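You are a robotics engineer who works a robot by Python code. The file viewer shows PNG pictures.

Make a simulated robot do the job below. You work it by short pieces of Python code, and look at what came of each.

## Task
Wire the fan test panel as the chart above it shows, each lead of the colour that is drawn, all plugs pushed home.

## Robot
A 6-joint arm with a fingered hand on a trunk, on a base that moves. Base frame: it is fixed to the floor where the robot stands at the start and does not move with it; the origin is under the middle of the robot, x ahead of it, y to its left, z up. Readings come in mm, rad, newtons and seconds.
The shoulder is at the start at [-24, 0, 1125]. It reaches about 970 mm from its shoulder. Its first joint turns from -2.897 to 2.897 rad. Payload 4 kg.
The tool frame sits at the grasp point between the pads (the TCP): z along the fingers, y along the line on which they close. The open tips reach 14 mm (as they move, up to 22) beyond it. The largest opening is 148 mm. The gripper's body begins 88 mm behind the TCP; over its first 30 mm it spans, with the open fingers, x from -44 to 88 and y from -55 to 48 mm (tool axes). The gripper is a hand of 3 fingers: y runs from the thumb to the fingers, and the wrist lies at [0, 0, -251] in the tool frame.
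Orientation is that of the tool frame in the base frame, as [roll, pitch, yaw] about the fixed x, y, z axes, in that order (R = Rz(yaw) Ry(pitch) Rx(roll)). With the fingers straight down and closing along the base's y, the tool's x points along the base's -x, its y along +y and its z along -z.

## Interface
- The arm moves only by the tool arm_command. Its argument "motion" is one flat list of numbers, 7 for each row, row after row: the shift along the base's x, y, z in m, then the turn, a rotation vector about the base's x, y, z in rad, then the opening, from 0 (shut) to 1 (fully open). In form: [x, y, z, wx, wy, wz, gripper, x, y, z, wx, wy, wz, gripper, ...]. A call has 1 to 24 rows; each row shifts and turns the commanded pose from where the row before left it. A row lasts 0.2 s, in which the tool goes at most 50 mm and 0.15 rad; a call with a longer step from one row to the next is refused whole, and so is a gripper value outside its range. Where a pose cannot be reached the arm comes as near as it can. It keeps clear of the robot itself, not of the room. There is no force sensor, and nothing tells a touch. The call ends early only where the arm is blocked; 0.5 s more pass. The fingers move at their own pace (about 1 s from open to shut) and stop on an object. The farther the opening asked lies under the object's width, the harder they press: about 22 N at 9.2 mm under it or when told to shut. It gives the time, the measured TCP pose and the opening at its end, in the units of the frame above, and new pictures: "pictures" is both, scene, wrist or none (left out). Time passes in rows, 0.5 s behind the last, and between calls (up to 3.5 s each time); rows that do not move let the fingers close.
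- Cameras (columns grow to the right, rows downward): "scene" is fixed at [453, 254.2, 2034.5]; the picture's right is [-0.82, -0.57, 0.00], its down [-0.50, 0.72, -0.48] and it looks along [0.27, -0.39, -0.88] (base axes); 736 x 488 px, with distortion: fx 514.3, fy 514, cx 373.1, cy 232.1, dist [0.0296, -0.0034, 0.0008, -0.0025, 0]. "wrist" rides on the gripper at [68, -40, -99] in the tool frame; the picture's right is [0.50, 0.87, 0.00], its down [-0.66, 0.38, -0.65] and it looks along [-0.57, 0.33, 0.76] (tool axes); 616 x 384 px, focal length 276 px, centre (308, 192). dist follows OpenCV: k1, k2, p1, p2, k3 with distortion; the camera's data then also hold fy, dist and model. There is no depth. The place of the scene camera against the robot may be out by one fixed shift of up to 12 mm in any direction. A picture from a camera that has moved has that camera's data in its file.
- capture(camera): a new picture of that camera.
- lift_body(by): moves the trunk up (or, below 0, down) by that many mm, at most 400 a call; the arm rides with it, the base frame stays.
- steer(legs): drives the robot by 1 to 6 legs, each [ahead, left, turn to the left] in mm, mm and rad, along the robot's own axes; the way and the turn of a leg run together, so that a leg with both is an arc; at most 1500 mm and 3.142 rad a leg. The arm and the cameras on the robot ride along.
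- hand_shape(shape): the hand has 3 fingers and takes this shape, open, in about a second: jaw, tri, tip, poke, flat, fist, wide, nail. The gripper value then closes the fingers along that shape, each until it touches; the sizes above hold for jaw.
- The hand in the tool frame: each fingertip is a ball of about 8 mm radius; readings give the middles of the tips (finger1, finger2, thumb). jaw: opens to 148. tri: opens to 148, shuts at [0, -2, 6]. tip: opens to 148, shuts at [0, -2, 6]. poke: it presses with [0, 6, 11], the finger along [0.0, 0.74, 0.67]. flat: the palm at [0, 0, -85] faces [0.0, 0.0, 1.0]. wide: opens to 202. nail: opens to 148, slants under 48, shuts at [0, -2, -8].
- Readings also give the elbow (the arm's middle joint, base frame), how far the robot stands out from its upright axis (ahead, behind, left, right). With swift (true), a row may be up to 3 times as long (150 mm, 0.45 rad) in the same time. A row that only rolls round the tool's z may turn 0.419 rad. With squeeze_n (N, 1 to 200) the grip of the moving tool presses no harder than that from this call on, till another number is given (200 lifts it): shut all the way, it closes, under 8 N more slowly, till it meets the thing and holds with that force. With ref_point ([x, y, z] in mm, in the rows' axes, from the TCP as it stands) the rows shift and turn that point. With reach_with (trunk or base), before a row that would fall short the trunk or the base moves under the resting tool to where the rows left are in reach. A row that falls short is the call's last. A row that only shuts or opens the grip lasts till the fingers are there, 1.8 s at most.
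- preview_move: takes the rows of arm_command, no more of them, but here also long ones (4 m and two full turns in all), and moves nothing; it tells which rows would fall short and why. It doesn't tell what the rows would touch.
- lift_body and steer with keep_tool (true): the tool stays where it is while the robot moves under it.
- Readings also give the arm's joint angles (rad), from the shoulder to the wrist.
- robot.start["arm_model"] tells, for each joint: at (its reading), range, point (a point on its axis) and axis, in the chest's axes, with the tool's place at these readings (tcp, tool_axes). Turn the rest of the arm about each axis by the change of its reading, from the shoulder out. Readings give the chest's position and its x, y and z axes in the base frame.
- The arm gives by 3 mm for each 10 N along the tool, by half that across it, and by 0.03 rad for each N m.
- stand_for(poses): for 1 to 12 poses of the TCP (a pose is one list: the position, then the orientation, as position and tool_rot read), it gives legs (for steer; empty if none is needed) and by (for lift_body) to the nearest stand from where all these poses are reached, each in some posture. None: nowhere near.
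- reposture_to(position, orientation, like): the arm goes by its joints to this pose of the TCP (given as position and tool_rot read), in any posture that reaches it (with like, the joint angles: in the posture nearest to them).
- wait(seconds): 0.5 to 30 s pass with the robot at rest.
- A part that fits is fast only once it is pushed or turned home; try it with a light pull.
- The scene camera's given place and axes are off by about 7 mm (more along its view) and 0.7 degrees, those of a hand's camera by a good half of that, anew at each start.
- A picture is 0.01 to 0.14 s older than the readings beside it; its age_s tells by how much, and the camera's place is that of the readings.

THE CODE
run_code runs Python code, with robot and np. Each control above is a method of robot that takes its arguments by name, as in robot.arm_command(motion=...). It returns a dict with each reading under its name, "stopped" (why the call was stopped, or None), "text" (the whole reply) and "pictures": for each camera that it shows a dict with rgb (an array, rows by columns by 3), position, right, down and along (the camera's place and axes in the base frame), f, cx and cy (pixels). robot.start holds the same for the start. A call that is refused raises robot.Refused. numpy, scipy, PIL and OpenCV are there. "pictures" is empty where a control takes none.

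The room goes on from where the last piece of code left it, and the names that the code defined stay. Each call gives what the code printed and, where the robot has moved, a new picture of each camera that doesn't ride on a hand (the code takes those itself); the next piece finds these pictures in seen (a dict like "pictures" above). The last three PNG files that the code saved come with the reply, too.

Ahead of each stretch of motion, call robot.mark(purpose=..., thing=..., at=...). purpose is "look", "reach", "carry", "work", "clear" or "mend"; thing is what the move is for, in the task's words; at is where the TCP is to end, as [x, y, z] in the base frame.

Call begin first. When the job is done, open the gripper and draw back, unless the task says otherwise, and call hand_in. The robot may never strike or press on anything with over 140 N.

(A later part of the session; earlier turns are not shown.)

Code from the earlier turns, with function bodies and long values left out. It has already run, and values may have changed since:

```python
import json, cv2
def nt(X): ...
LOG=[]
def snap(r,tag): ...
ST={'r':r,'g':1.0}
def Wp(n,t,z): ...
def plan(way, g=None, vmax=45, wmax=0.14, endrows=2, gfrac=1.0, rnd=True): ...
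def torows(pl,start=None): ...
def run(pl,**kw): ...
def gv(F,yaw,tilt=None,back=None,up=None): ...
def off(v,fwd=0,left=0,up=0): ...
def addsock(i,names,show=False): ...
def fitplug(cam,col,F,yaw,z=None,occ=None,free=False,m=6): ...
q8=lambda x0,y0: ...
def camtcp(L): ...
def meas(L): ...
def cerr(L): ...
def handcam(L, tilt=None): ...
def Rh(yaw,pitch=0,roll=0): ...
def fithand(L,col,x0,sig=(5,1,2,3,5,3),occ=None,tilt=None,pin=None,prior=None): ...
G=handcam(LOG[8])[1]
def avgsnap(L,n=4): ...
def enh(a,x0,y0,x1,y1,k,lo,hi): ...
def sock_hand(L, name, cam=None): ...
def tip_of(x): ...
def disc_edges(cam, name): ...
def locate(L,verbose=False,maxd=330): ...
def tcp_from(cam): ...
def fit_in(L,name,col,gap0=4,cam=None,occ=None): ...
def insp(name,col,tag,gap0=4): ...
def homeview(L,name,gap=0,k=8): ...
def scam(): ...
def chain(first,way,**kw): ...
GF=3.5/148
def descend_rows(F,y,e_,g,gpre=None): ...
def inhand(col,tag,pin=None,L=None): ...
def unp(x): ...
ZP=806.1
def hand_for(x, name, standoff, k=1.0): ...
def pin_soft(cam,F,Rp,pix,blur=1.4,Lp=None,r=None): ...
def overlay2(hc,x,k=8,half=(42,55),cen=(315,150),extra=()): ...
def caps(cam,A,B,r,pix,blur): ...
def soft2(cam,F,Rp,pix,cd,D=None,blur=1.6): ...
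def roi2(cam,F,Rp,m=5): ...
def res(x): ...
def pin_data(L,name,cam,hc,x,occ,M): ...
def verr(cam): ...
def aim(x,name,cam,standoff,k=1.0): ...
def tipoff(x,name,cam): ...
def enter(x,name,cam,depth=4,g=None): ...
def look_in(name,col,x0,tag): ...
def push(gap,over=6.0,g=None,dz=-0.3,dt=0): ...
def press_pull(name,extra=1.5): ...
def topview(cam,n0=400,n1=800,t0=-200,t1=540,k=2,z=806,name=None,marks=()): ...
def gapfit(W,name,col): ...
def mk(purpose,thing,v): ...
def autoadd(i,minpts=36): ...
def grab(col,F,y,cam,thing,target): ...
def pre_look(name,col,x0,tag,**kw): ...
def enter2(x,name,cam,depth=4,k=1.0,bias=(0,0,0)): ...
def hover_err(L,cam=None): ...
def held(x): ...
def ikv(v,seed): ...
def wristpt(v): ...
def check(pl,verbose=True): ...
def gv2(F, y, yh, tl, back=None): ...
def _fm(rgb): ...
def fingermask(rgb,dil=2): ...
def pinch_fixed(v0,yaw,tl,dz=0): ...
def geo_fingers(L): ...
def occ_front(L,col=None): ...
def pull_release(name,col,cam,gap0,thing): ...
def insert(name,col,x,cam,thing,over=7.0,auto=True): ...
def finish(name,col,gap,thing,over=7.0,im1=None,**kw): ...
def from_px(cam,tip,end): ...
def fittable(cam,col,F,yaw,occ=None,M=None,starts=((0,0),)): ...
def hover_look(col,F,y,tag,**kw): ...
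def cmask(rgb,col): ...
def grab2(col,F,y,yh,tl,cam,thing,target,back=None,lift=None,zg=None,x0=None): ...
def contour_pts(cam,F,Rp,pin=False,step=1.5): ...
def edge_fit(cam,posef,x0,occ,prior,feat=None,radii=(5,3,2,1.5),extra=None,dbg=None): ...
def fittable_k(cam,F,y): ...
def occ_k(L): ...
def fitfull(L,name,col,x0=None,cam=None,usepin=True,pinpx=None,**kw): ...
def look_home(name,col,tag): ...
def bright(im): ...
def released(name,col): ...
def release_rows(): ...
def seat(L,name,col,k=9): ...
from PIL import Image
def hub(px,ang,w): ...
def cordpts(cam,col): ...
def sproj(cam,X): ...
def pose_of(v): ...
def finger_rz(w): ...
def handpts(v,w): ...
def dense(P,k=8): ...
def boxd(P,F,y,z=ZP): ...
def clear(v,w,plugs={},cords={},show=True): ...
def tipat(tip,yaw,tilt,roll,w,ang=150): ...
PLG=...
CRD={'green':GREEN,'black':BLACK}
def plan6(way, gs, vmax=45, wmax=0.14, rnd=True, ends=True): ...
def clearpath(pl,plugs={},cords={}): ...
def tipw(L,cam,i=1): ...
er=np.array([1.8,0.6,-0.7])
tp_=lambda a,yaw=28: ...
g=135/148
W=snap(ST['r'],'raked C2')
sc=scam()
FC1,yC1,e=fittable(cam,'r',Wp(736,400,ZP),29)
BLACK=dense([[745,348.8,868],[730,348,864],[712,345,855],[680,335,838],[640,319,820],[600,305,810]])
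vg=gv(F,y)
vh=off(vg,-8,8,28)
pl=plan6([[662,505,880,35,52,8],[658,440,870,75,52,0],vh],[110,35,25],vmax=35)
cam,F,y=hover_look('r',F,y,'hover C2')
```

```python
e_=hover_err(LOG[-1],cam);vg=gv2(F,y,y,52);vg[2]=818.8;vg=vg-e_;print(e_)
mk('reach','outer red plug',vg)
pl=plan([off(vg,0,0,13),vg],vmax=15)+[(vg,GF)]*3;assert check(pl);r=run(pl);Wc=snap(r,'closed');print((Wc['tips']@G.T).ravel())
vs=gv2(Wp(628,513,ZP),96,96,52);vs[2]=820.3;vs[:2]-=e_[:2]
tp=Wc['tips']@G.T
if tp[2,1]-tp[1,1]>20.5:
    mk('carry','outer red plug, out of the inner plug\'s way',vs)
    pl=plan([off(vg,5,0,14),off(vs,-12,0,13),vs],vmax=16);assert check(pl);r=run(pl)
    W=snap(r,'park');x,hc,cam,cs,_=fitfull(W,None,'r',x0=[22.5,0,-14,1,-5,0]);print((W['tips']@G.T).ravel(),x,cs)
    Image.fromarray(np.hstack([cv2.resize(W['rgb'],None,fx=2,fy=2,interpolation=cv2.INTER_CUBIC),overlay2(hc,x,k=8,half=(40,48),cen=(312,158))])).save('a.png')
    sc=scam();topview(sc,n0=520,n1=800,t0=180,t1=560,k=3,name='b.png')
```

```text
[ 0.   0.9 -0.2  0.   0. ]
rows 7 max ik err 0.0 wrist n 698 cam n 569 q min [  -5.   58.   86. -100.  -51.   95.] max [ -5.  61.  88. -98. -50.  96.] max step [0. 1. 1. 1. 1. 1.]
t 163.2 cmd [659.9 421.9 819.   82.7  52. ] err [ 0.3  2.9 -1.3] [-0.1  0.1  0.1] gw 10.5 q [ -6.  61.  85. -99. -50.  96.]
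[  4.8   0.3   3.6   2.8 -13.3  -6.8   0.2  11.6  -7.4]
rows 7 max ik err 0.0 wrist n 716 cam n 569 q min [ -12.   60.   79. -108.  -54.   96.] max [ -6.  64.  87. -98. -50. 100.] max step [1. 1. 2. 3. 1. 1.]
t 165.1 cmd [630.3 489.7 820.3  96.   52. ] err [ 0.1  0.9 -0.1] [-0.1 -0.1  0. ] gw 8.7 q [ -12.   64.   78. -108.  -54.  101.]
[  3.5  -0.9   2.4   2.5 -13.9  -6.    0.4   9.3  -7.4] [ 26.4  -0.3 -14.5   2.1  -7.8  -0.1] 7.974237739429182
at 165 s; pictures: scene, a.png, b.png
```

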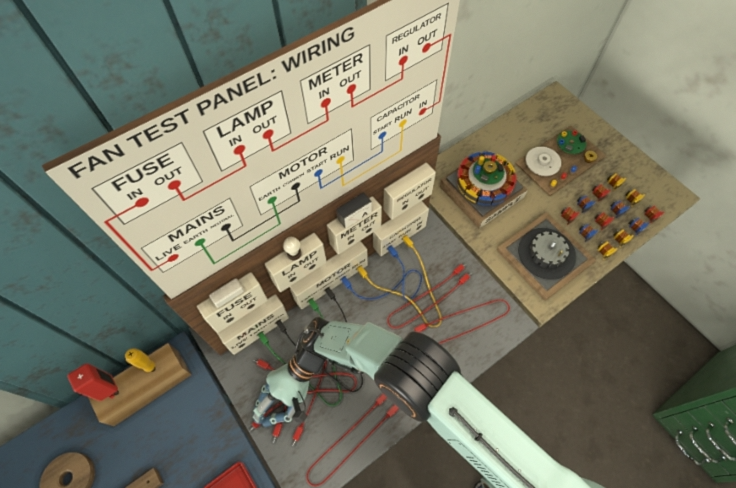

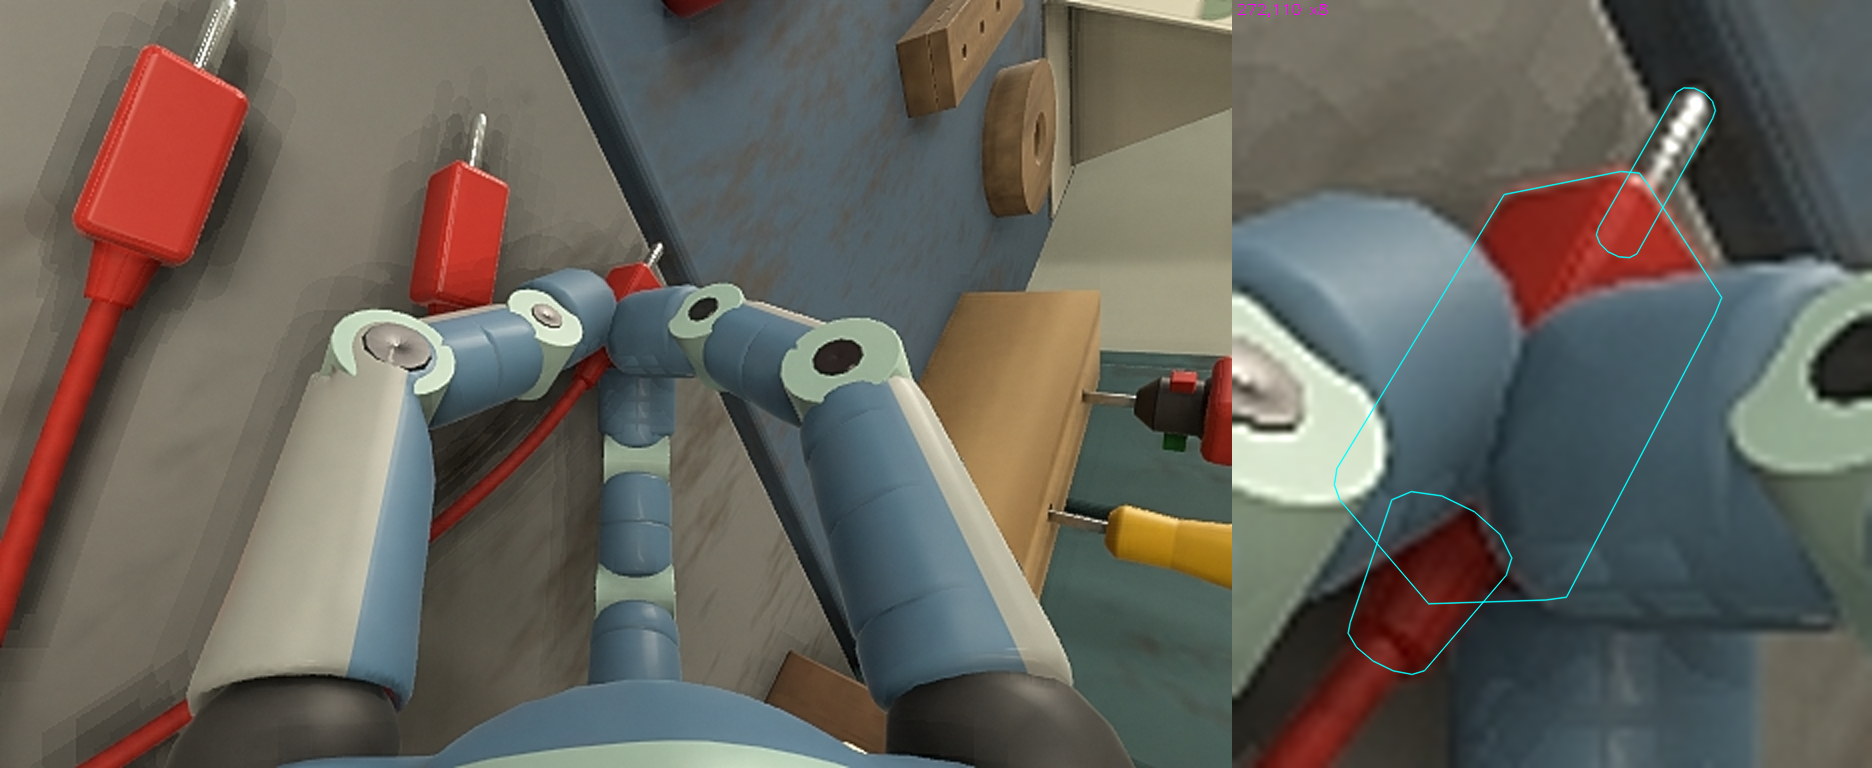

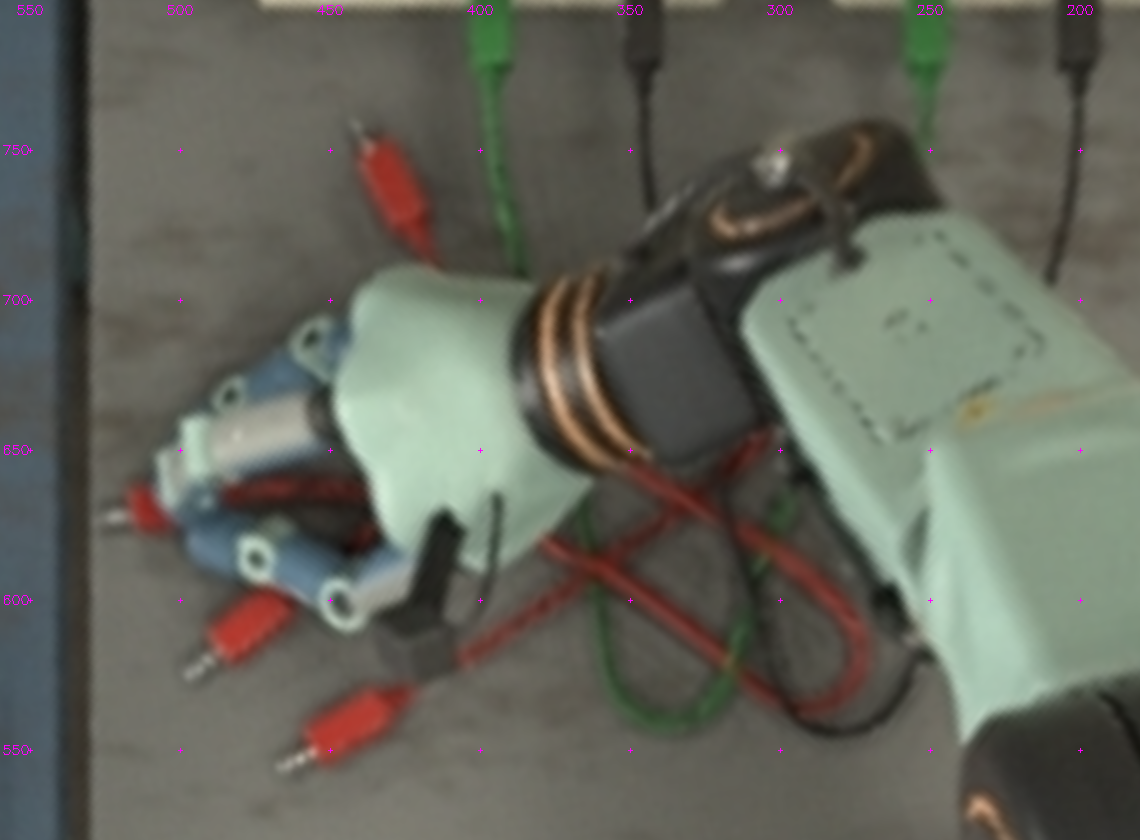

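```python
PLG.update({'C1':((752,436),27),'C2':((628,517),97),'B1':((583,487),122),'B2':((550,455),120)})
GREEN=dense([[745,396.6,868],[735.4,395.5,864],[718.6,392,857],[704,387,842],[693,383,830],[677,377,815],[660,372,806]]);CRD['green']=GREEN
RK=(40,52,10,135)
v0=ST['cmd'].copy()
mk('clear','outer red plug',off(v0,-3,0,20))
pl0=[(v0,21/148),(off(v0,0,0,4),24/148),(off(v0,-3,0,20),25/148)]
run(pl0)
vh=tipat([738,417,832],*RK)
pl=plan6([[650,480,872,80,52,2],tipat([715,430,862],50,52,10,135),vh],[50,130,135],vmax=35);print(check(pl));clearpath(pl,PLG,CRD);clear(tipat([743,416,810],*RK),135,PLG,CRD)
sc=scam();topview(sc,n0=520,n1=800,t0=180,t1=560,k=3,name='b.png')
```

```text
t 166.8 cmd [630.6 486.7 840.3  96.   52. ] err [-0.4  1.6 -2.7] [-0.2  0.1  0.2] gw 26.2 q [ -12.   61.   80. -109.  -54.  102.]
rows 9 max ik err 0.0 wrist n 708 cam n 634 q min [ -17.   48.   83. -105.  -52.   94.] max [-11.  59.  99. -46. -31. 103.] max step [ 1.  3.  4. 11.  4.  4.]
True
{'bench': (23.0, 'f2', 0), 'panel': (15.4, 'f1', 8), 'C1': (11.6, 'f2', 8), 'C2': (14.0, 'th', 0), 'B1': (14.3, 'th', 0), 'B2': (32.3, 'th', 0), 'EARTH': (24.7, 'f2', 8), 'NEU': (49.8, 'f2', 8), 'green': (-3.5, 'f2', 8), 'black': (38.1, 'f2', 8)}
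{'bench': (2.2, 'f2'), 'panel': (10.4, 'f1'), 'C1': (-1.0, 'f2'), 'C2': (23.9, 'th'), 'B1': (55.3, 'th'), 'B2': (89.2, 'th'), 'EARTH': (33.3, 'f2'), 'NEU': (49.0, 'f2'), 'green': (-8.5, 'f2'), 'black': (35.8, 'f2')}
at 167 s; pictures: scene, b.png
```

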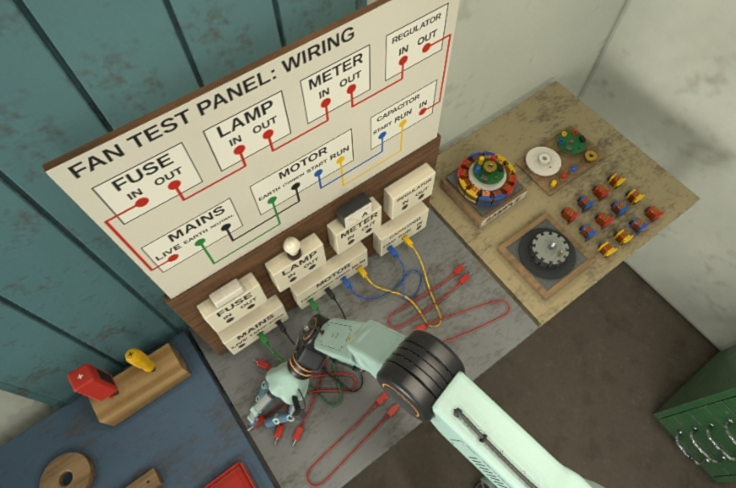

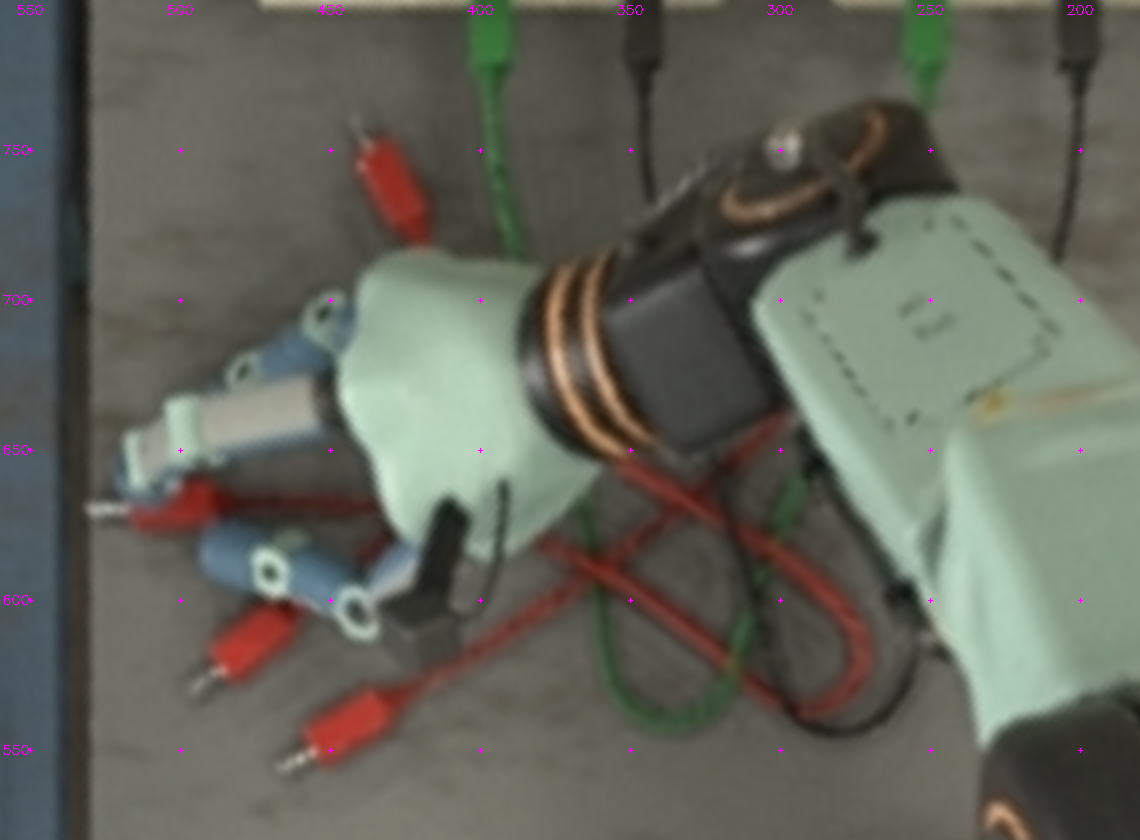

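```python
W=snap(ST['r'],'after park');cam=locate(W,True)
a=topview(sc,n0=680,n1=790,t0=360,t1=480,k=7,marks=[(Wp(752,436,ZP),27)]);b=topview(cam,n0=680,n1=790,t0=360,t1=480,k=7,marks=[(Wp(752,436,ZP),27)])
Image.fromarray(np.hstack([a,b])).save('a.png')
er=np.array([1.2,0.8,-1.0])
tq=lambda a,yaw,tl=55:tipat(np.array(a)-er,yaw,tl,10,135)
pl=plan6([[650,480,872,80,52,2],tq([722,428,862],38),tq([742,414,835],28),tq([742.5,413.5,810.5],28)],[50,130,135,135],vmax=33)
print(check(pl));clearpath(pl,PLG,CRD)
pl2=[(tq(a,yw),135/148) for a,yw in [([741,419,810.5],29),([736,428,810.5],32),([729.5,438.5,810.5],37),([722,448,810.5],43),([713.5,456.5,810.5],49),([705,463,810.5],55),([700,466,810.5],58)]]
print(check(pl+pl2));clearpath(pl+pl2,{k:v for k,v in PLG.items() if k!='C1'},CRD)
```

```text
rows 11 max ik err 0.0 wrist n 707 cam n 650 q min [ -21.   48.   84. -105.  -52.   77.] max [-11.  59. 102. -17. -33. 101.] max step [ 2.  4.  4. 13.  4.  5.]
True
{'bench': (3.7, 'f2', 10), 'panel': (-0.6, 'f1', 10), 'C1': (1.2, 'f2', 10), 'C2': (14.1, 'th', 0), 'B1': (14.4, 'th', 0), 'B2': (32.4, 'th', 0), 'EARTH': (24.4, 'f2', 8), 'NEU': (52.4, 'f2', 9), 'green': (-3.7, 'f2', 10), 'black': (39.4, 'f2', 10)}
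rows 18 max ik err 0.0 wrist n 707 cam n 650 q min [ -21.   48.   84. -105.  -52.   77.] max [-11.  59. 102. -17. -33. 101.] max step [ 2.  4.  4. 13.  4.  5.]
True
{'bench': (3.7, 'f2', 10), 'panel': (-0.6, 'f1', 10), 'C2': (14.1, 'th', 0), 'B1': (14.4, 'th', 0), 'B2': (32.4, 'th', 0), 'EARTH': (24.4, 'f2', 8), 'NEU': (52.4, 'f2', 9), 'green': (-3.7, 'f2', 10), 'black': (39.4, 'f2', 10)}
at 167 s; pictures: a.png
```

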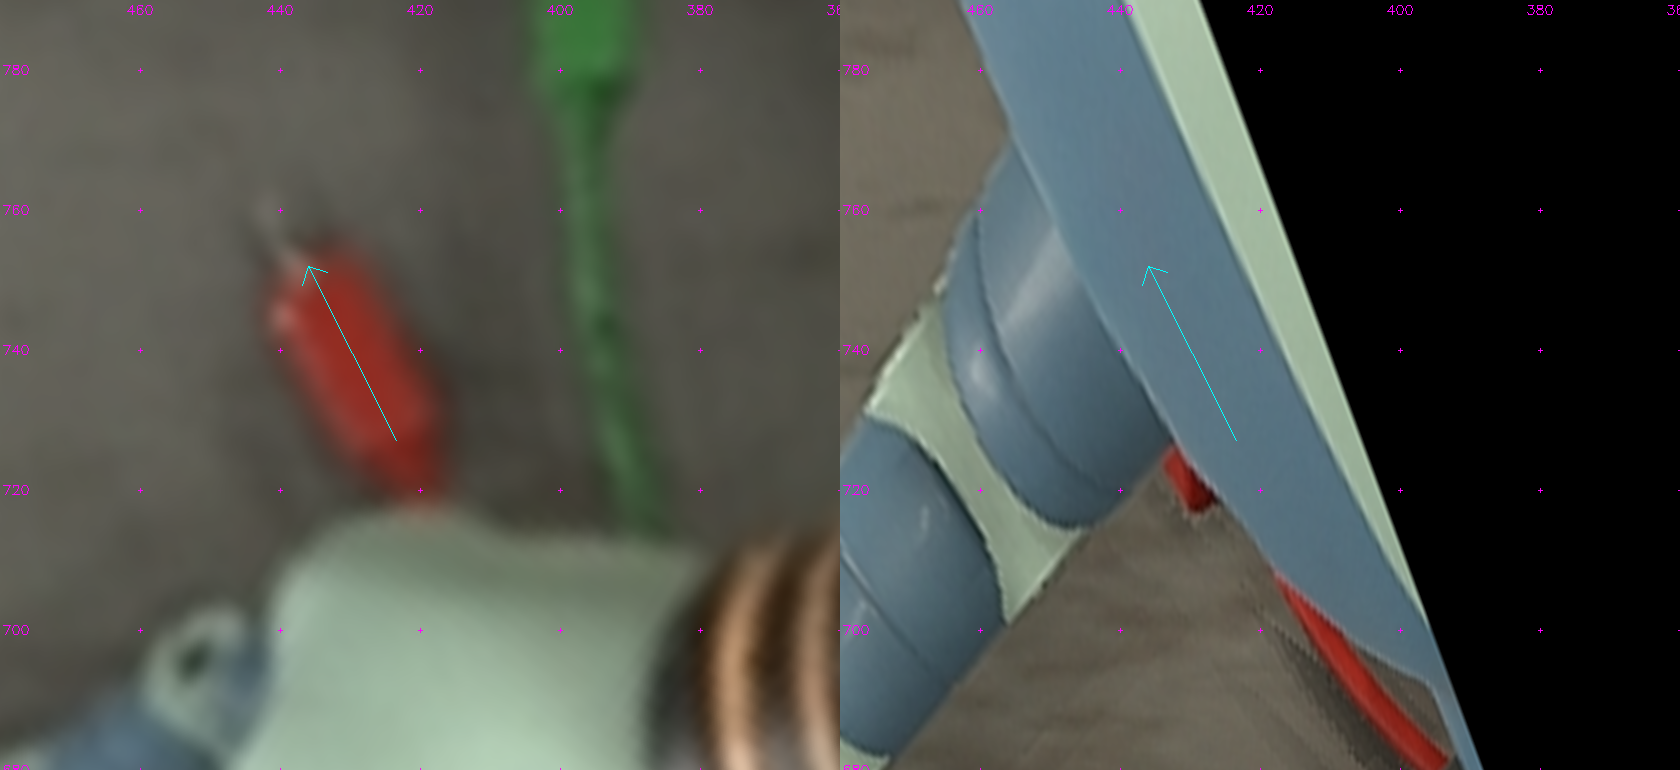

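```python
tq=lambda a,yaw,tl=57:tipat(np.array(a)-er,yaw,tl,10,135)
pl=plan6([[650,480,872,80,52,2],tq([722,428,862],38),tq([741,413,835],30),tq([741.5,412,810.5],30)],[50,130,135,135],vmax=33)
pl2=[(tq(a,yw),135/148) for a,yw in [([739.5,418,810.5],31),([735,427,810.5],33),([728.5,437.5,810.5],37),([721,447,810.5],43),([712.5,455.5,810.5],49),([704,462,810.5],55),([699,465,810.5],58)]]
assert check(pl+pl2);clearpath(pl,PLG,CRD)
mk('reach','inner red plug',pl[-1][0]);run(pl)
W=snap(ST['r'],'rake C1 start');cam=locate(W,True);print(W['tips'],tipw(W,cam))
tw=tipw(W,cam)[0]
if tw[2]<813.5:
    mk('work','slide the inner red plug clear so it can be gripped',pl2[-1][0]);run(pl2)
    W2=snap(ST['r'],'raked C1');cam=locate(W2,True);print(W2['tips'],tipw(W2,cam))
    Image.fromarray(cv2.resize(np.hstack([W['rgb'],W2['rgb']]),None,fx=1.5,fy=1.5,interpolation=cv2.INTER_CUBIC)).save('a.png')
else: Image.fromarray(cv2.resize(W['rgb'],None,fx=2,fy=2,interpolation=cv2.INTER_CUBIC)).save('a.png')
sc=scam();topview(sc,n0=520,n1=800,t0=180,t1=560,k=3,name='b.png')
```

```text
rows 18 max ik err 0.0 wrist n 707 cam n 642 q min [ -20.   48.   84. -105.  -52.   77.] max [-11.  59. 103. -19. -36. 101.] max step [ 2.  4.  4. 12.  4.  5.]
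{'bench': (3.7, 'f2', 10), 'panel': (5.6, 'f1', 10), 'C1': (2.1, 'f2', 10), 'C2': (14.1, 'th', 0), 'B1': (14.4, 'th', 0), 'B2': (32.4, 'th', 0), 'EARTH': (24.7, 'f2', 8), 'NEU': (51.8, 'f2', 9), 'green': (-5.9, 'f2', 10), 'black': (36.7, 'f2', 10)}
t 169.4 cmd [724.6 469.5 857.3  30.   57.   10. ] err [ 1.5  1.6 -0.7] [ 0.1 -0.2 -0. ] gw 134.8 q [-20.  56.  98. -19. -37.  78.]
  locate {'LIVE': 48, 'NEU': 19} [-0.3 -0.7 -0.2] [-1.1  0.3  0.3]
[[ 66.2  35.9   6.2]
 [-65.5  36.9   5.8]
 [  0.1 -76.    6.5]] (array([741.4, 412.1, 810.5]), array([741.2, 413.3, 810.6]))
t 171.2 cmd [656.6 508.3 857.3  58.   57.   10. ] err [-0.4  1.8 -1.5] [ 0.2 -0.1  0.1] gw 134.4 q [-17.  56.  98. -60. -44.  92.]
  locate {'LIVE': 27} [ 0.1 -1.5  0.3] [-0.3 -0.1 -0.6]
[[ 66.1  38.3   6.1]
 [-64.7  37.1   5.1]
 [  0.  -74.9   6.1]] (array([697.5, 464.2, 811.6]), array([696.6, 466.1, 810.8]))
at 171 s; pictures: scene, a.png, b.png
```

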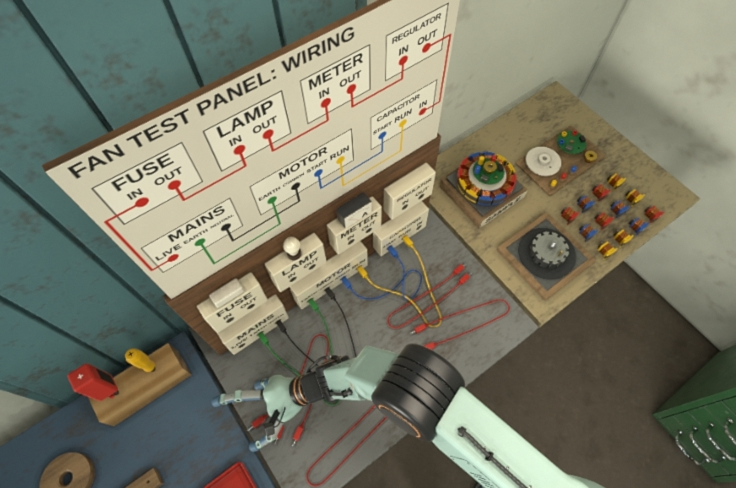

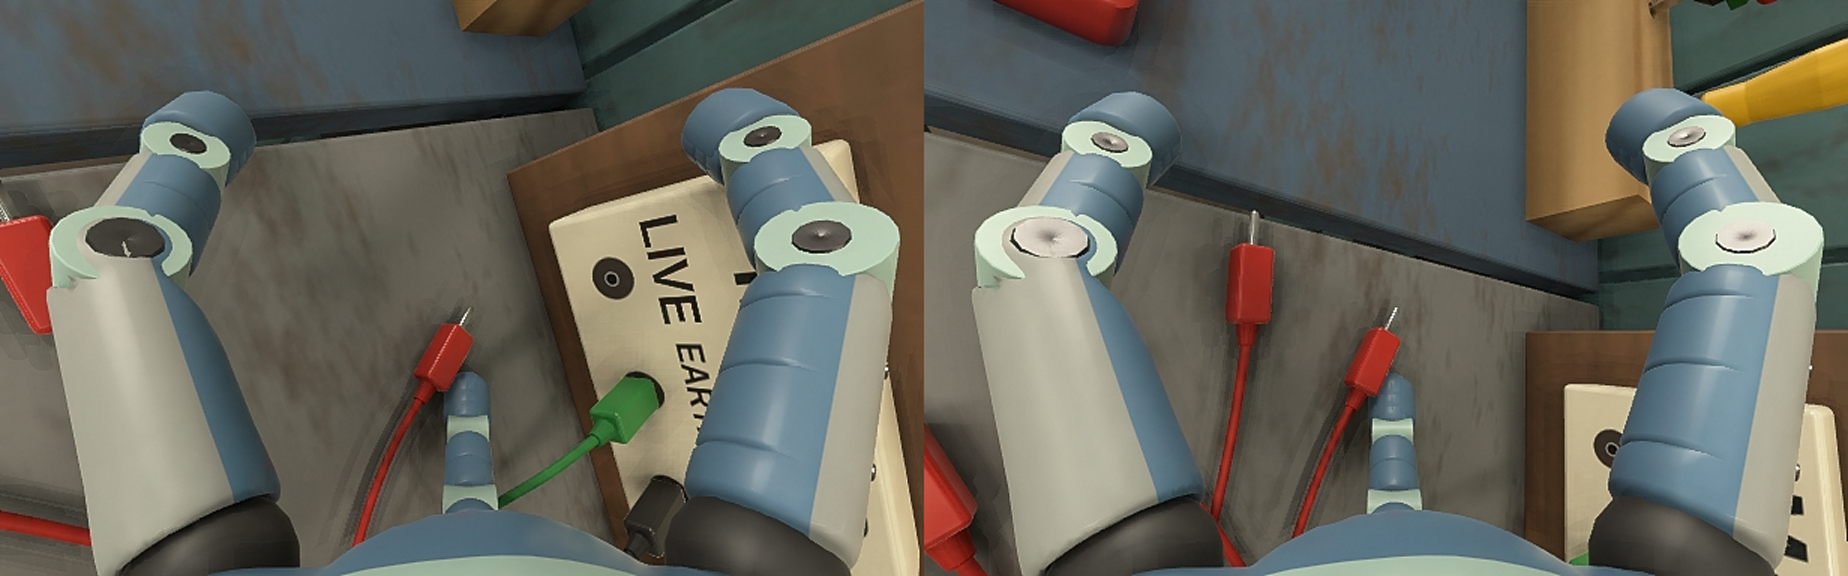

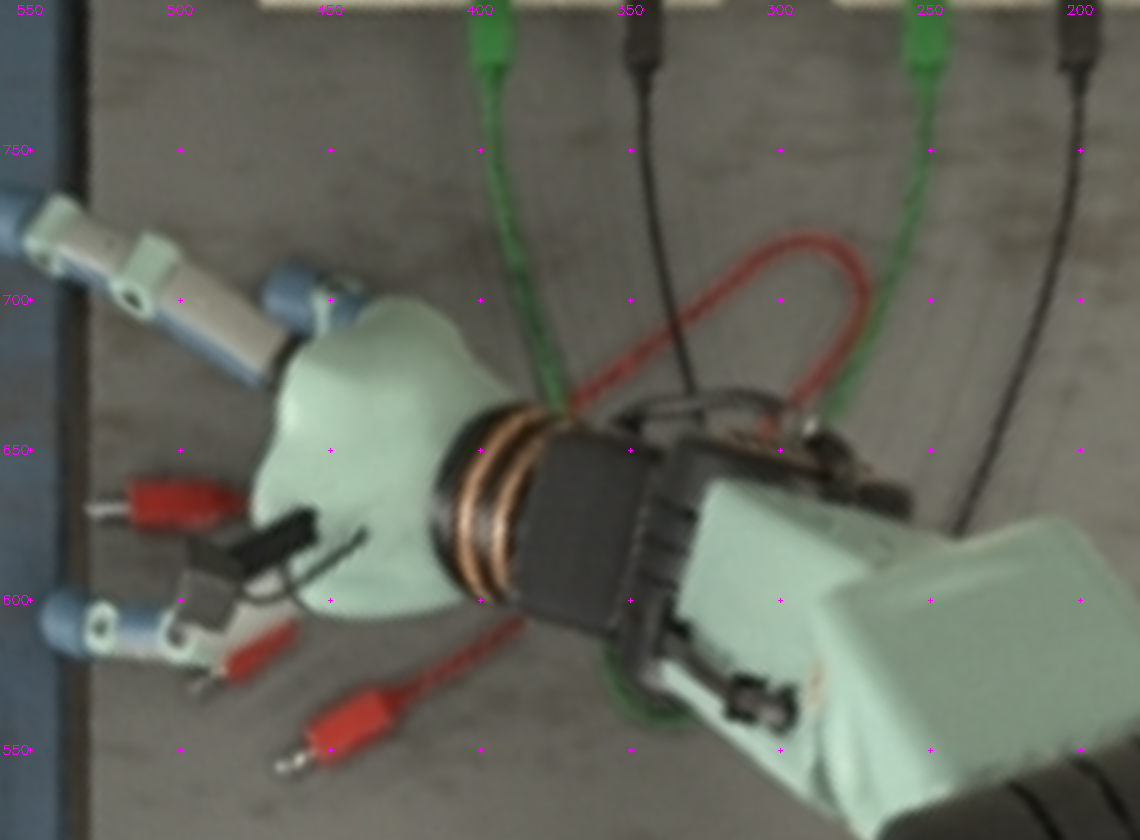

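```python
F,y,e=fittable(cam,'r',Wp(692,484,ZP),61);print(nt(F),y,e)
FC2,yC2,e=fittable(cam,'r',Wp(630,517,ZP),93);print(nt(FC2),yC2,e)
PLG.update({'C1':(nt(F)[:2],y),'C2':(nt(FC2)[:2],yC2)})
GREEN=dense([[745,396.6,868],[735.4,395.5,864],[718.6,391,857],[704,387,842],[693,383,830],[677,378,815],[660,373,806]]);CRD['green']=GREEN
yh=y+4
vg=gv2(F,y,yh,52);vh=off(vg,-6,5,28);clear(vg,25,PLG,CRD)
v0=ST['cmd'].copy()
pl=plan6([v0+[2,-1,16,0,0,0],np.r_[(v0[:2]+vh[:2])/2,866,(58+yh)/2,54,5],vh],[120,70,24.5],vmax=30);assert check(pl);clearpath(pl,PLG,CRD)
mk('reach','red lead, first plug',vg);run(pl)
cam,F,y=hover_look('r',F,y,'hover C1')
```

```text
[696.  489.4 806.1] 64.63727917283383 0.10200967913468852
[630.1 515.9 806.1] 93.44199700863831 0.05842056262722285
{'bench': (-0.8, 'f2'), 'panel': (63.9, 'f2'), 'C1': (2.9, 'th'), 'C2': (21.3, 'th'), 'B1': (27.8, 'th'), 'B2': (50.0, 'th'), 'EARTH': (49.1, 'f2'), 'NEU': (57.0, 'palm'), 'green': (0.0, 'f2'), 'black': (23.0, 'palm')}
rows 6 max ik err 0.0 wrist n 669 cam n 582 q min [-16.  53.  92. -78. -43.  92.] max [-12.  56.  99. -61. -40.  94.] max step [1. 1. 2. 4. 1. 1.]
{'bench': (8.8, 'f2', 0), 'panel': (70.8, 'f2', 5), 'C1': (-1.6, 'f2', 0), 'C2': (21.9, 'th', 4), 'B1': (36.1, 'th', 0), 'B2': (54.7, 'th', 4), 'EARTH': (43.7, 'f2', 5), 'NEU': (63.1, 'f2', 5), 'green': (6.2, 'f2', 5), 'black': (42.9, 'f2', 5)}
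t 172.8 cmd [679.5 465.2 846.8  68.6  52. ] err [ 0.3  1.5 -1.9] [ 0.3 -0.2  0.1] gw 46.6 q [-12.  57.  91. -79. -41.  93.]
  locate {'LIVE': 29} [ 0.3 -0.9 -0.1] [-0.1  0.  -0.4]
plug [696.  490.  806.1] 65.6 rms 0.047
at 173 s; pictures: scene, a.png
```

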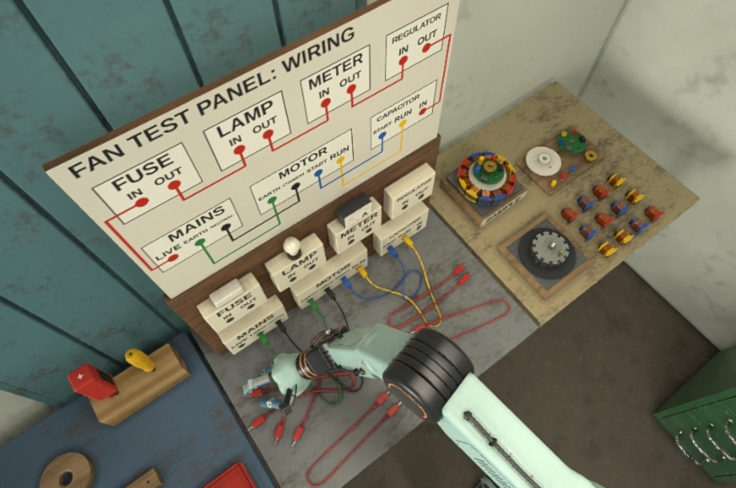

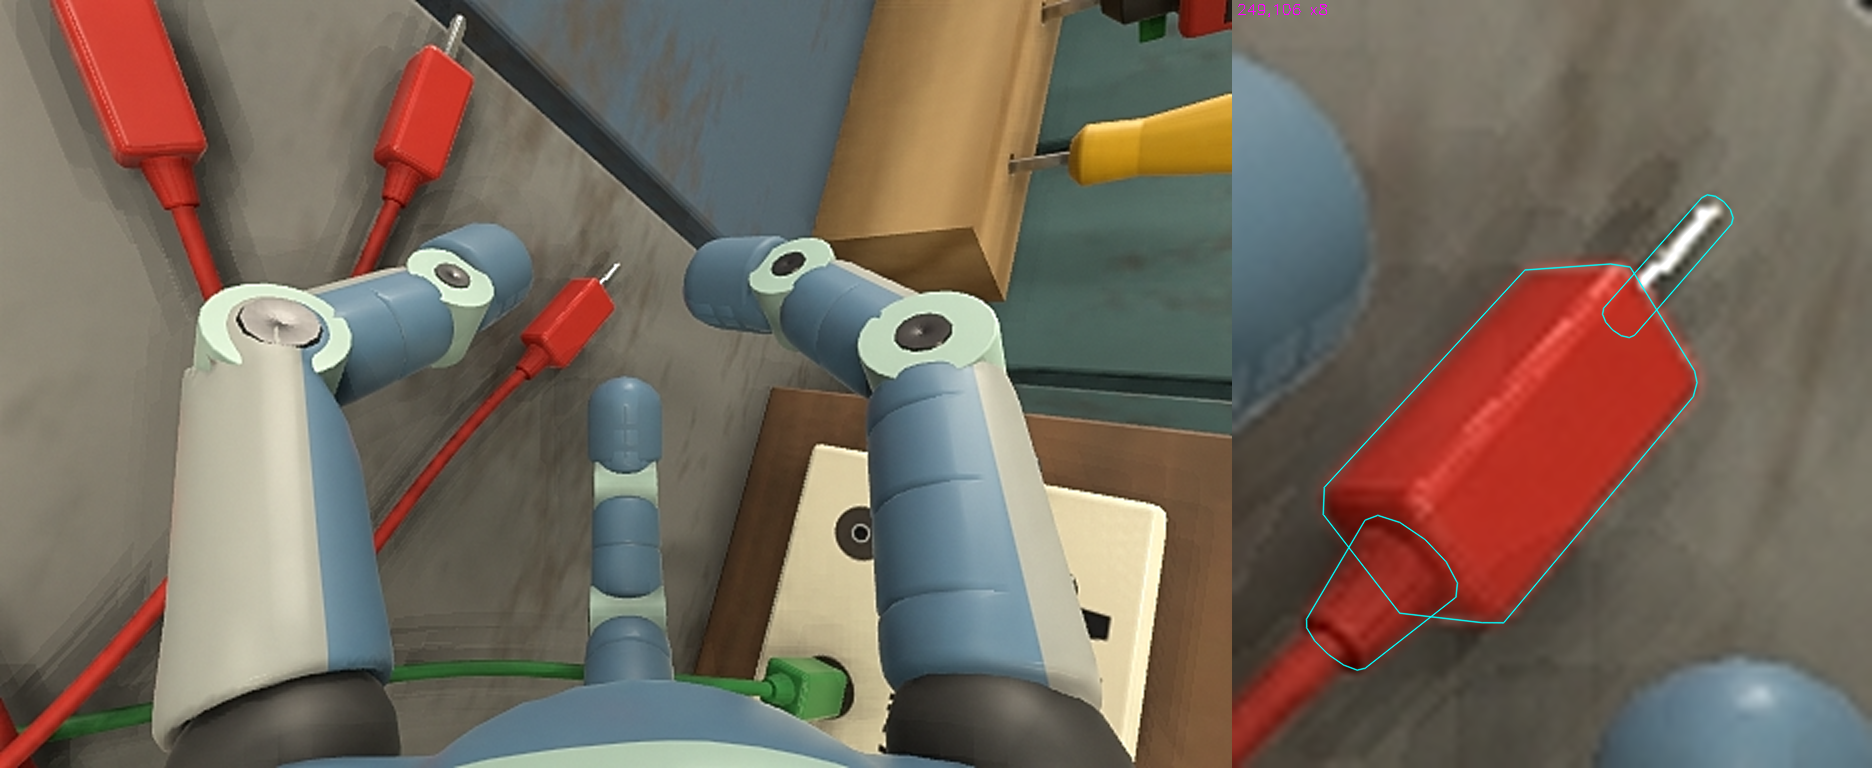

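```python
rc=robot.capture(camera='wrist');print({k:v for k,v in rc.items() if k in('t','grip_width','fingertips')})
gw=rc.get('grip_width')
if gw is not None and gw<28:
    x=grab2('r',F,y,y,52,cam,'red lead to MAINS LIVE','LIVE',lift=[0,0,0,-5,0],zg=818.6,x0=[22.5,0,-14,1,-7,0]);print(held(x))
    vp=hand_for(x+[0,0,-0.3,0,-0.7,0],'LIVE',12)+[-0.5,-1,1,0,0];print(vp)
    pl=plan([[692,466,875,35,56],vp+[-20,4,5,5,0],vp],vmax=30);print(check(pl));clearpath(pl,PLG,CRD)
else: print(rc['text'])
```

```text
{}
taken
at 173 s; pictures: none, as the robot has not moved
```

```python
Image.fromarray(cv2.resize(rc['pictures']['wrist']['rgb'],None,fx=2,fy=2,interpolation=cv2.INTER_CUBIC)).save('a.png')
```

```text
at 173 s; pictures: a.png
```

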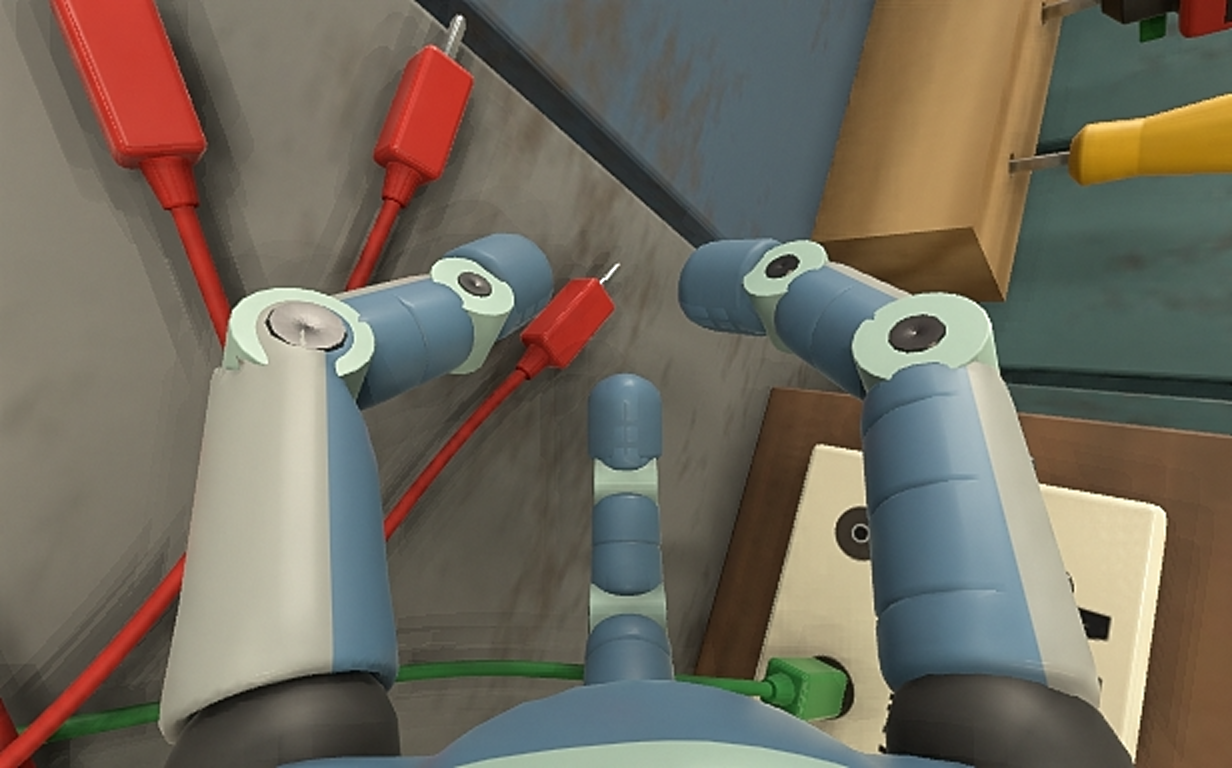

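```python
x=grab2('r',F,y,y,52,cam,'red lead to MAINS LIVE','LIVE',lift=[0,0,0,-5,0],zg=818.7,x0=[22.5,0,-14,1,-7,0]);print(held(x))
vp=hand_for(x+[0,0,-0.3,0,-0.7,0],'LIVE',12)+[-0.5,-1,1,0,0];print(vp)
pl=plan([[692,466,875,35,56],vp+[-20,4,5,5,0],vp],vmax=30);print(check(pl));clearpath(pl,{k:PLG[k] for k in('EARTH','NEU')},CRD)
```

```text
hover err [ 0.4  0.1 -0.8  0.   0. ]
rows 7 max ik err 0.0 wrist n 668 cam n 588 q min [-12.  57.  91. -77. -40.  89.] max [-12.  60.  92. -72. -39.  92.] max step [0. 1. 1. 3. 1. 1.]
t 175.3 cmd [686.3 469.3 819.5  65.6  52. ] err [ 1.6  1.8 -0.8] [-0.1  0.1 -0.1] gw 12.6 q [-13.  60.  90. -73. -39.  90.]
closed tips [  4.4  -0.2   1.8   1.3 -12.5  -6.2   0.1  10.   -7.5]
t 176.5 cmd [685.5 467.5 842.5  60.6  52. ] err [-0.1  0.9 -2.1] [0.  0.2 0.1] gw 11.7 q [-14.  56.  95. -65. -37.  87.]
tips [  2.8   0.9   1.4   0.4 -12.1  -6.8   0.1  10.   -7.5] 
 plug [ 21.7   0.3 -15.7   2.5 -12.2   0. ] cost 6.7
True
[731.9 444.5 880.1  -2.5  64.9]
rows 10 max ik err 0.0 wrist n 638 cam n 667 q min [-33.  51.  96. -56. -51.  40.] max [-15.  57. 107.  47. -37.  82.] max step [ 3.  2.  4. 14.  3.  7.]
True
{'bench': (29.0, 'th', 0), 'panel': (33.9, 'f1', 9), 'EARTH': (30.6, 'f2', 9), 'NEU': (70.7, 'f2', 9), 'green': (13.5, 'f2', 0), 'black': (48.6, 'palm', 0)}
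at 176 s; pictures: scene, b.png
```

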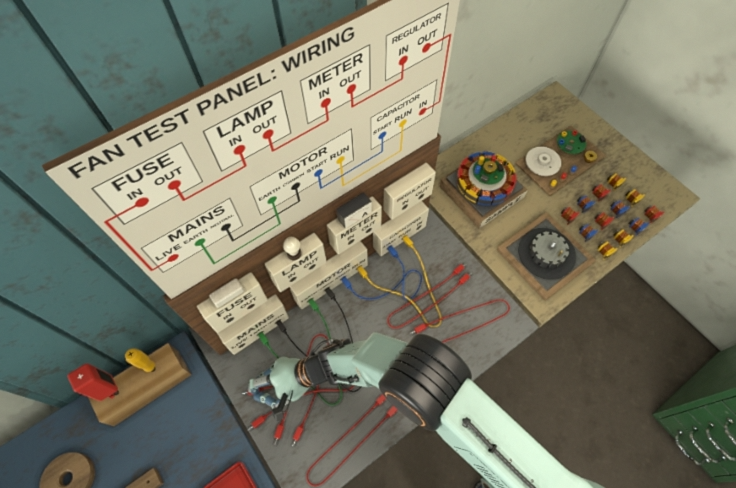

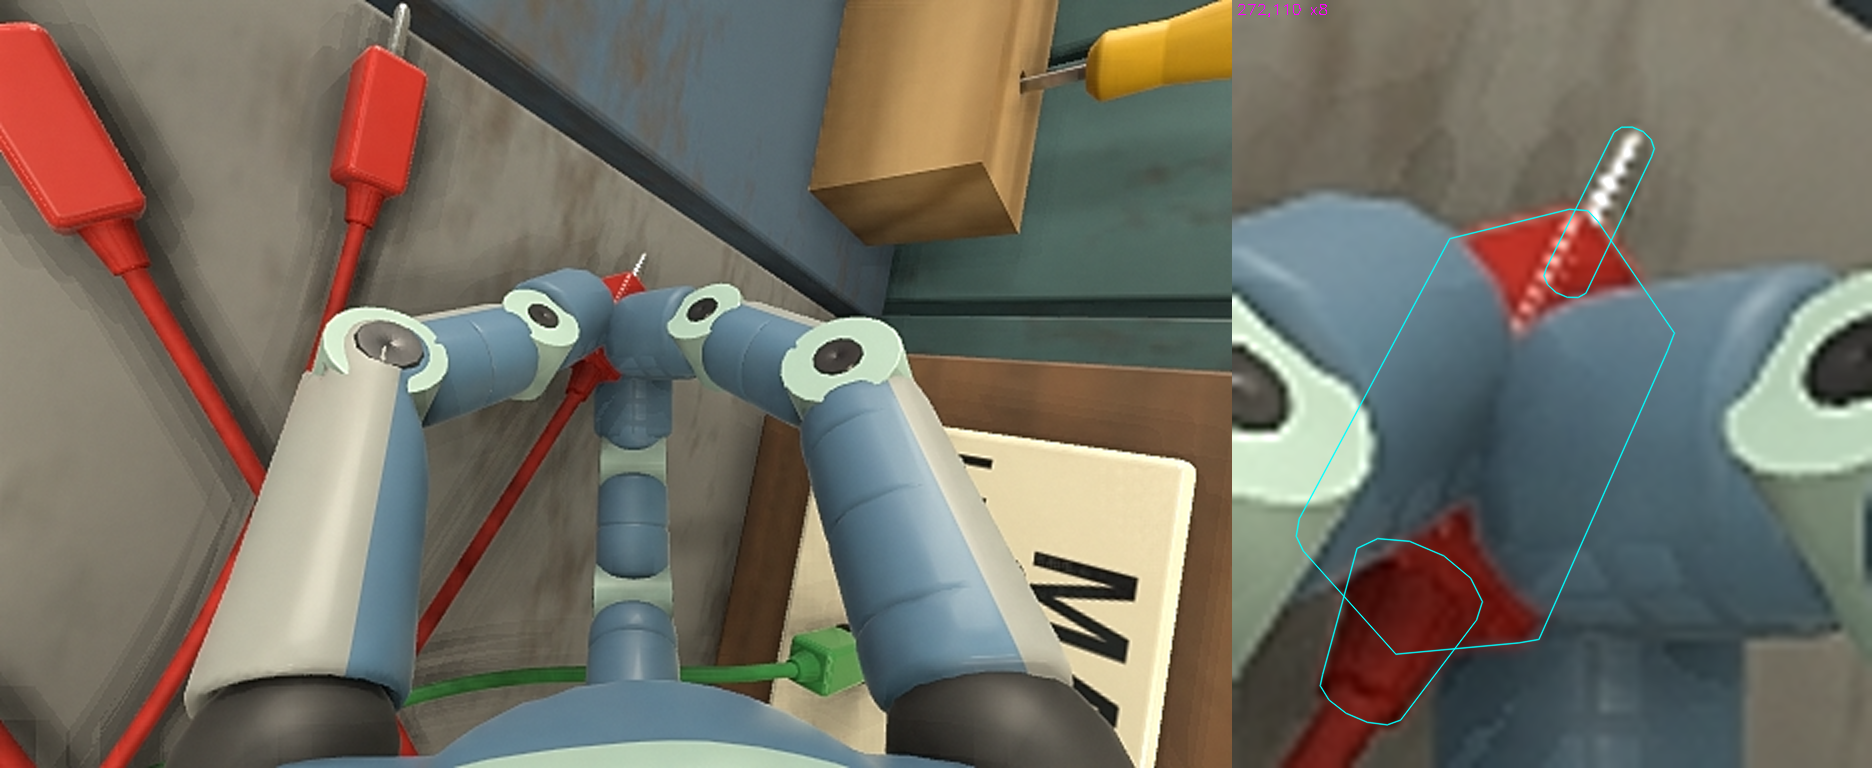

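```python
run(pl);W,x,cam,to,an=pre_look('LIVE','r',x,'pre LIVE')
```

```text
t 179.0 cmd [731.9 444.5 880.1  -2.5  64.9] err [ 0.8  1.4 -2.6] [-0.2 -0.  -0.1] gw 10.8 q [-33.  58.  95.  48. -51.  39.]
tips [  3.2   0.3   0.5   1.3 -12.6  -8.2   0.1  10.   -7.5] 
 plug [ 21.9   0.3 -16.4   2.5 -11.7   0.4] cost 10.9 pin used True {'LIVE': 48} 
 tip rel socket [-11.   -0.8  -0.6] angles [-0.   1.3]
at 179 s; pictures: scene, a.png
```

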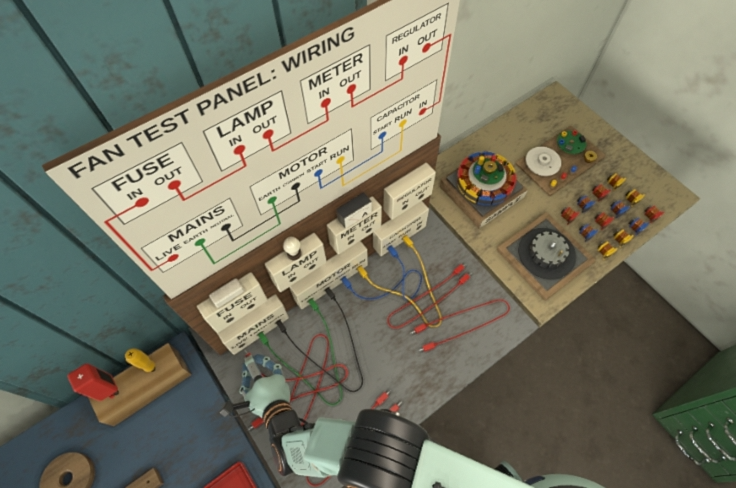

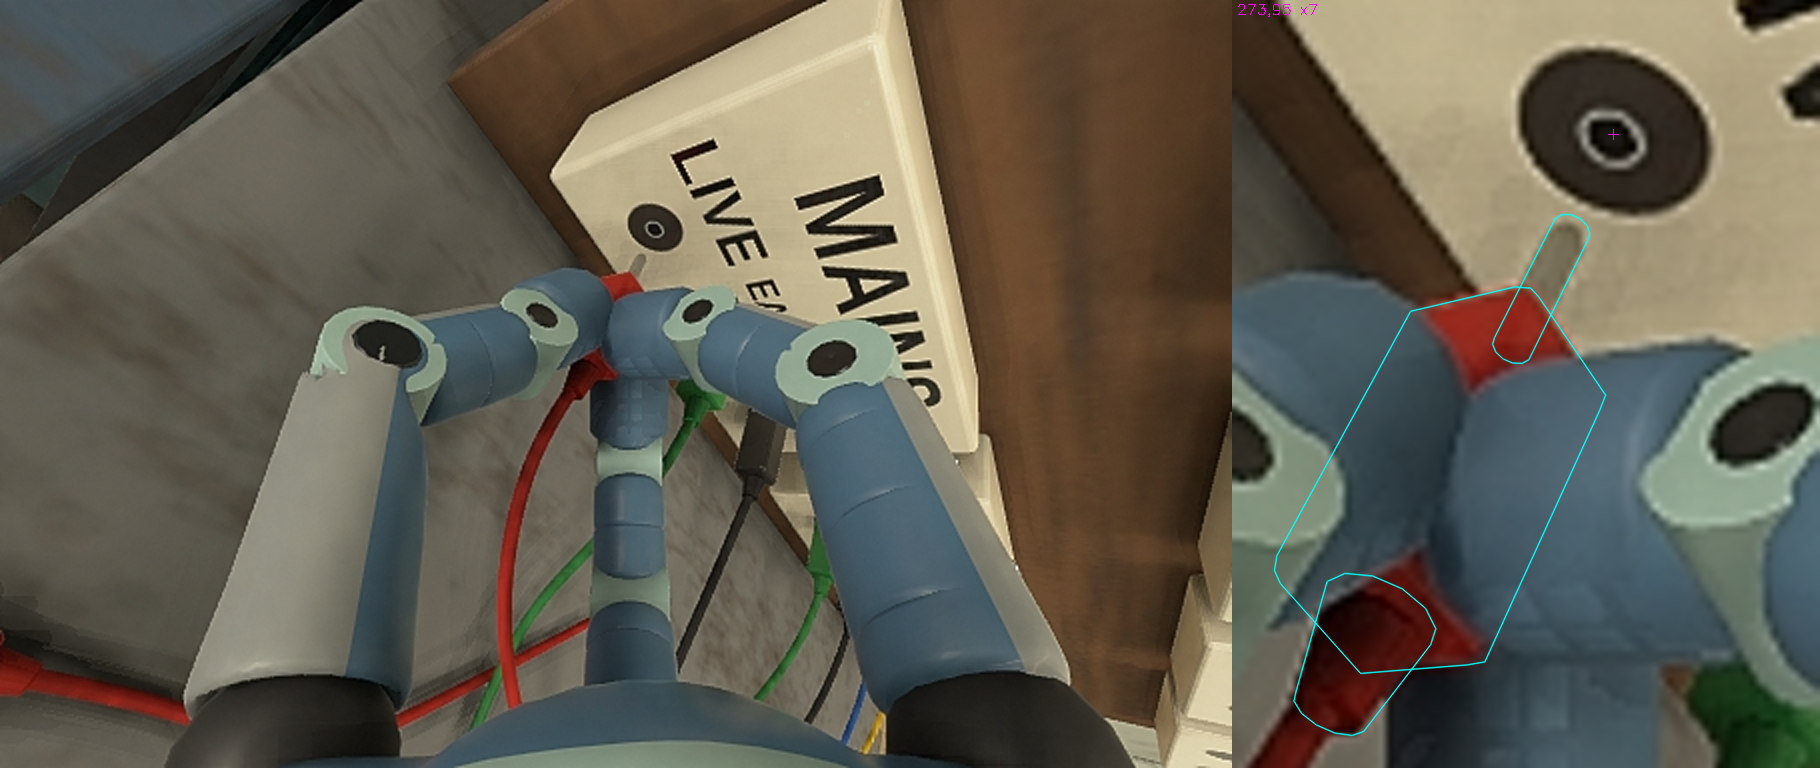

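```python
ok,x,cam,Fw=insert('LIVE','r',x,cam,'red plug in MAINS LIVE');print(ok)
```

```text
t 180.6 cmd [747.4 445.3 881.5  -2.5  63.7] err [ 0.6  1.  -0.3] [ 0. -0. -0.] gw 12.5 q [-32.  58.  92.  49. -47.  37.]
tips [  1.   -1.2   1.6   0.7 -12.6  -6.9   0.1  10.   -7.5] 
 plug [ 21.    0.2 -16.9   2.1 -13.6  -0.2] front rel socket [-11.1  -0.2   0.3] angles [-0.5 -1.7] defl [ 0.6  0.1 -0.6] cost 8.0
t 182.6 cmd [765.5 445.3 879.8  -2.5  63.7] err [-6.4  1.9  0.3] [0.  0.2 0.1] gw 12.8 q [-31.  59.  90.  49. -46.  35.]
push LIVE tips [  0.3  -0.8   1.4   0.9 -11.   -8.4   0.1  11.   -7.6] gap -0.7 angles [0.2 0.9 2.2] defl [-5.1 -0.2 -0.1] tcp-socket [-22.7   0.3  11.4]
t 183.5 cmd [757.9 445.3 882.   -2.5  63.7] err [ 1.7  1.1 -2.2] [-0.1 -0.  -0. ] gw 12.3 q [-32.  59.  90.  49. -46.  36.]
pull LIVE tips [  0.5   0.5   0.8   0.9 -11.   -8.4   0.3  10.4  -7.6] gap -1.1 angles [0.7 0.5 0. ] defl [ 1.5 -0.2 -1.5] tcp-socket [-23.8   0.4  12.1]
t 185.0 cmd [741.9 447.3 898.   -2.5  63.7] err [ 0.7  0.  -1. ] [-0.1 -0.  -0. ] gw 24.3 q [-33.  56.  94.  50. -47.  36.]
True
at 185 s; pictures: scene, c.png, a.png, b.png
```

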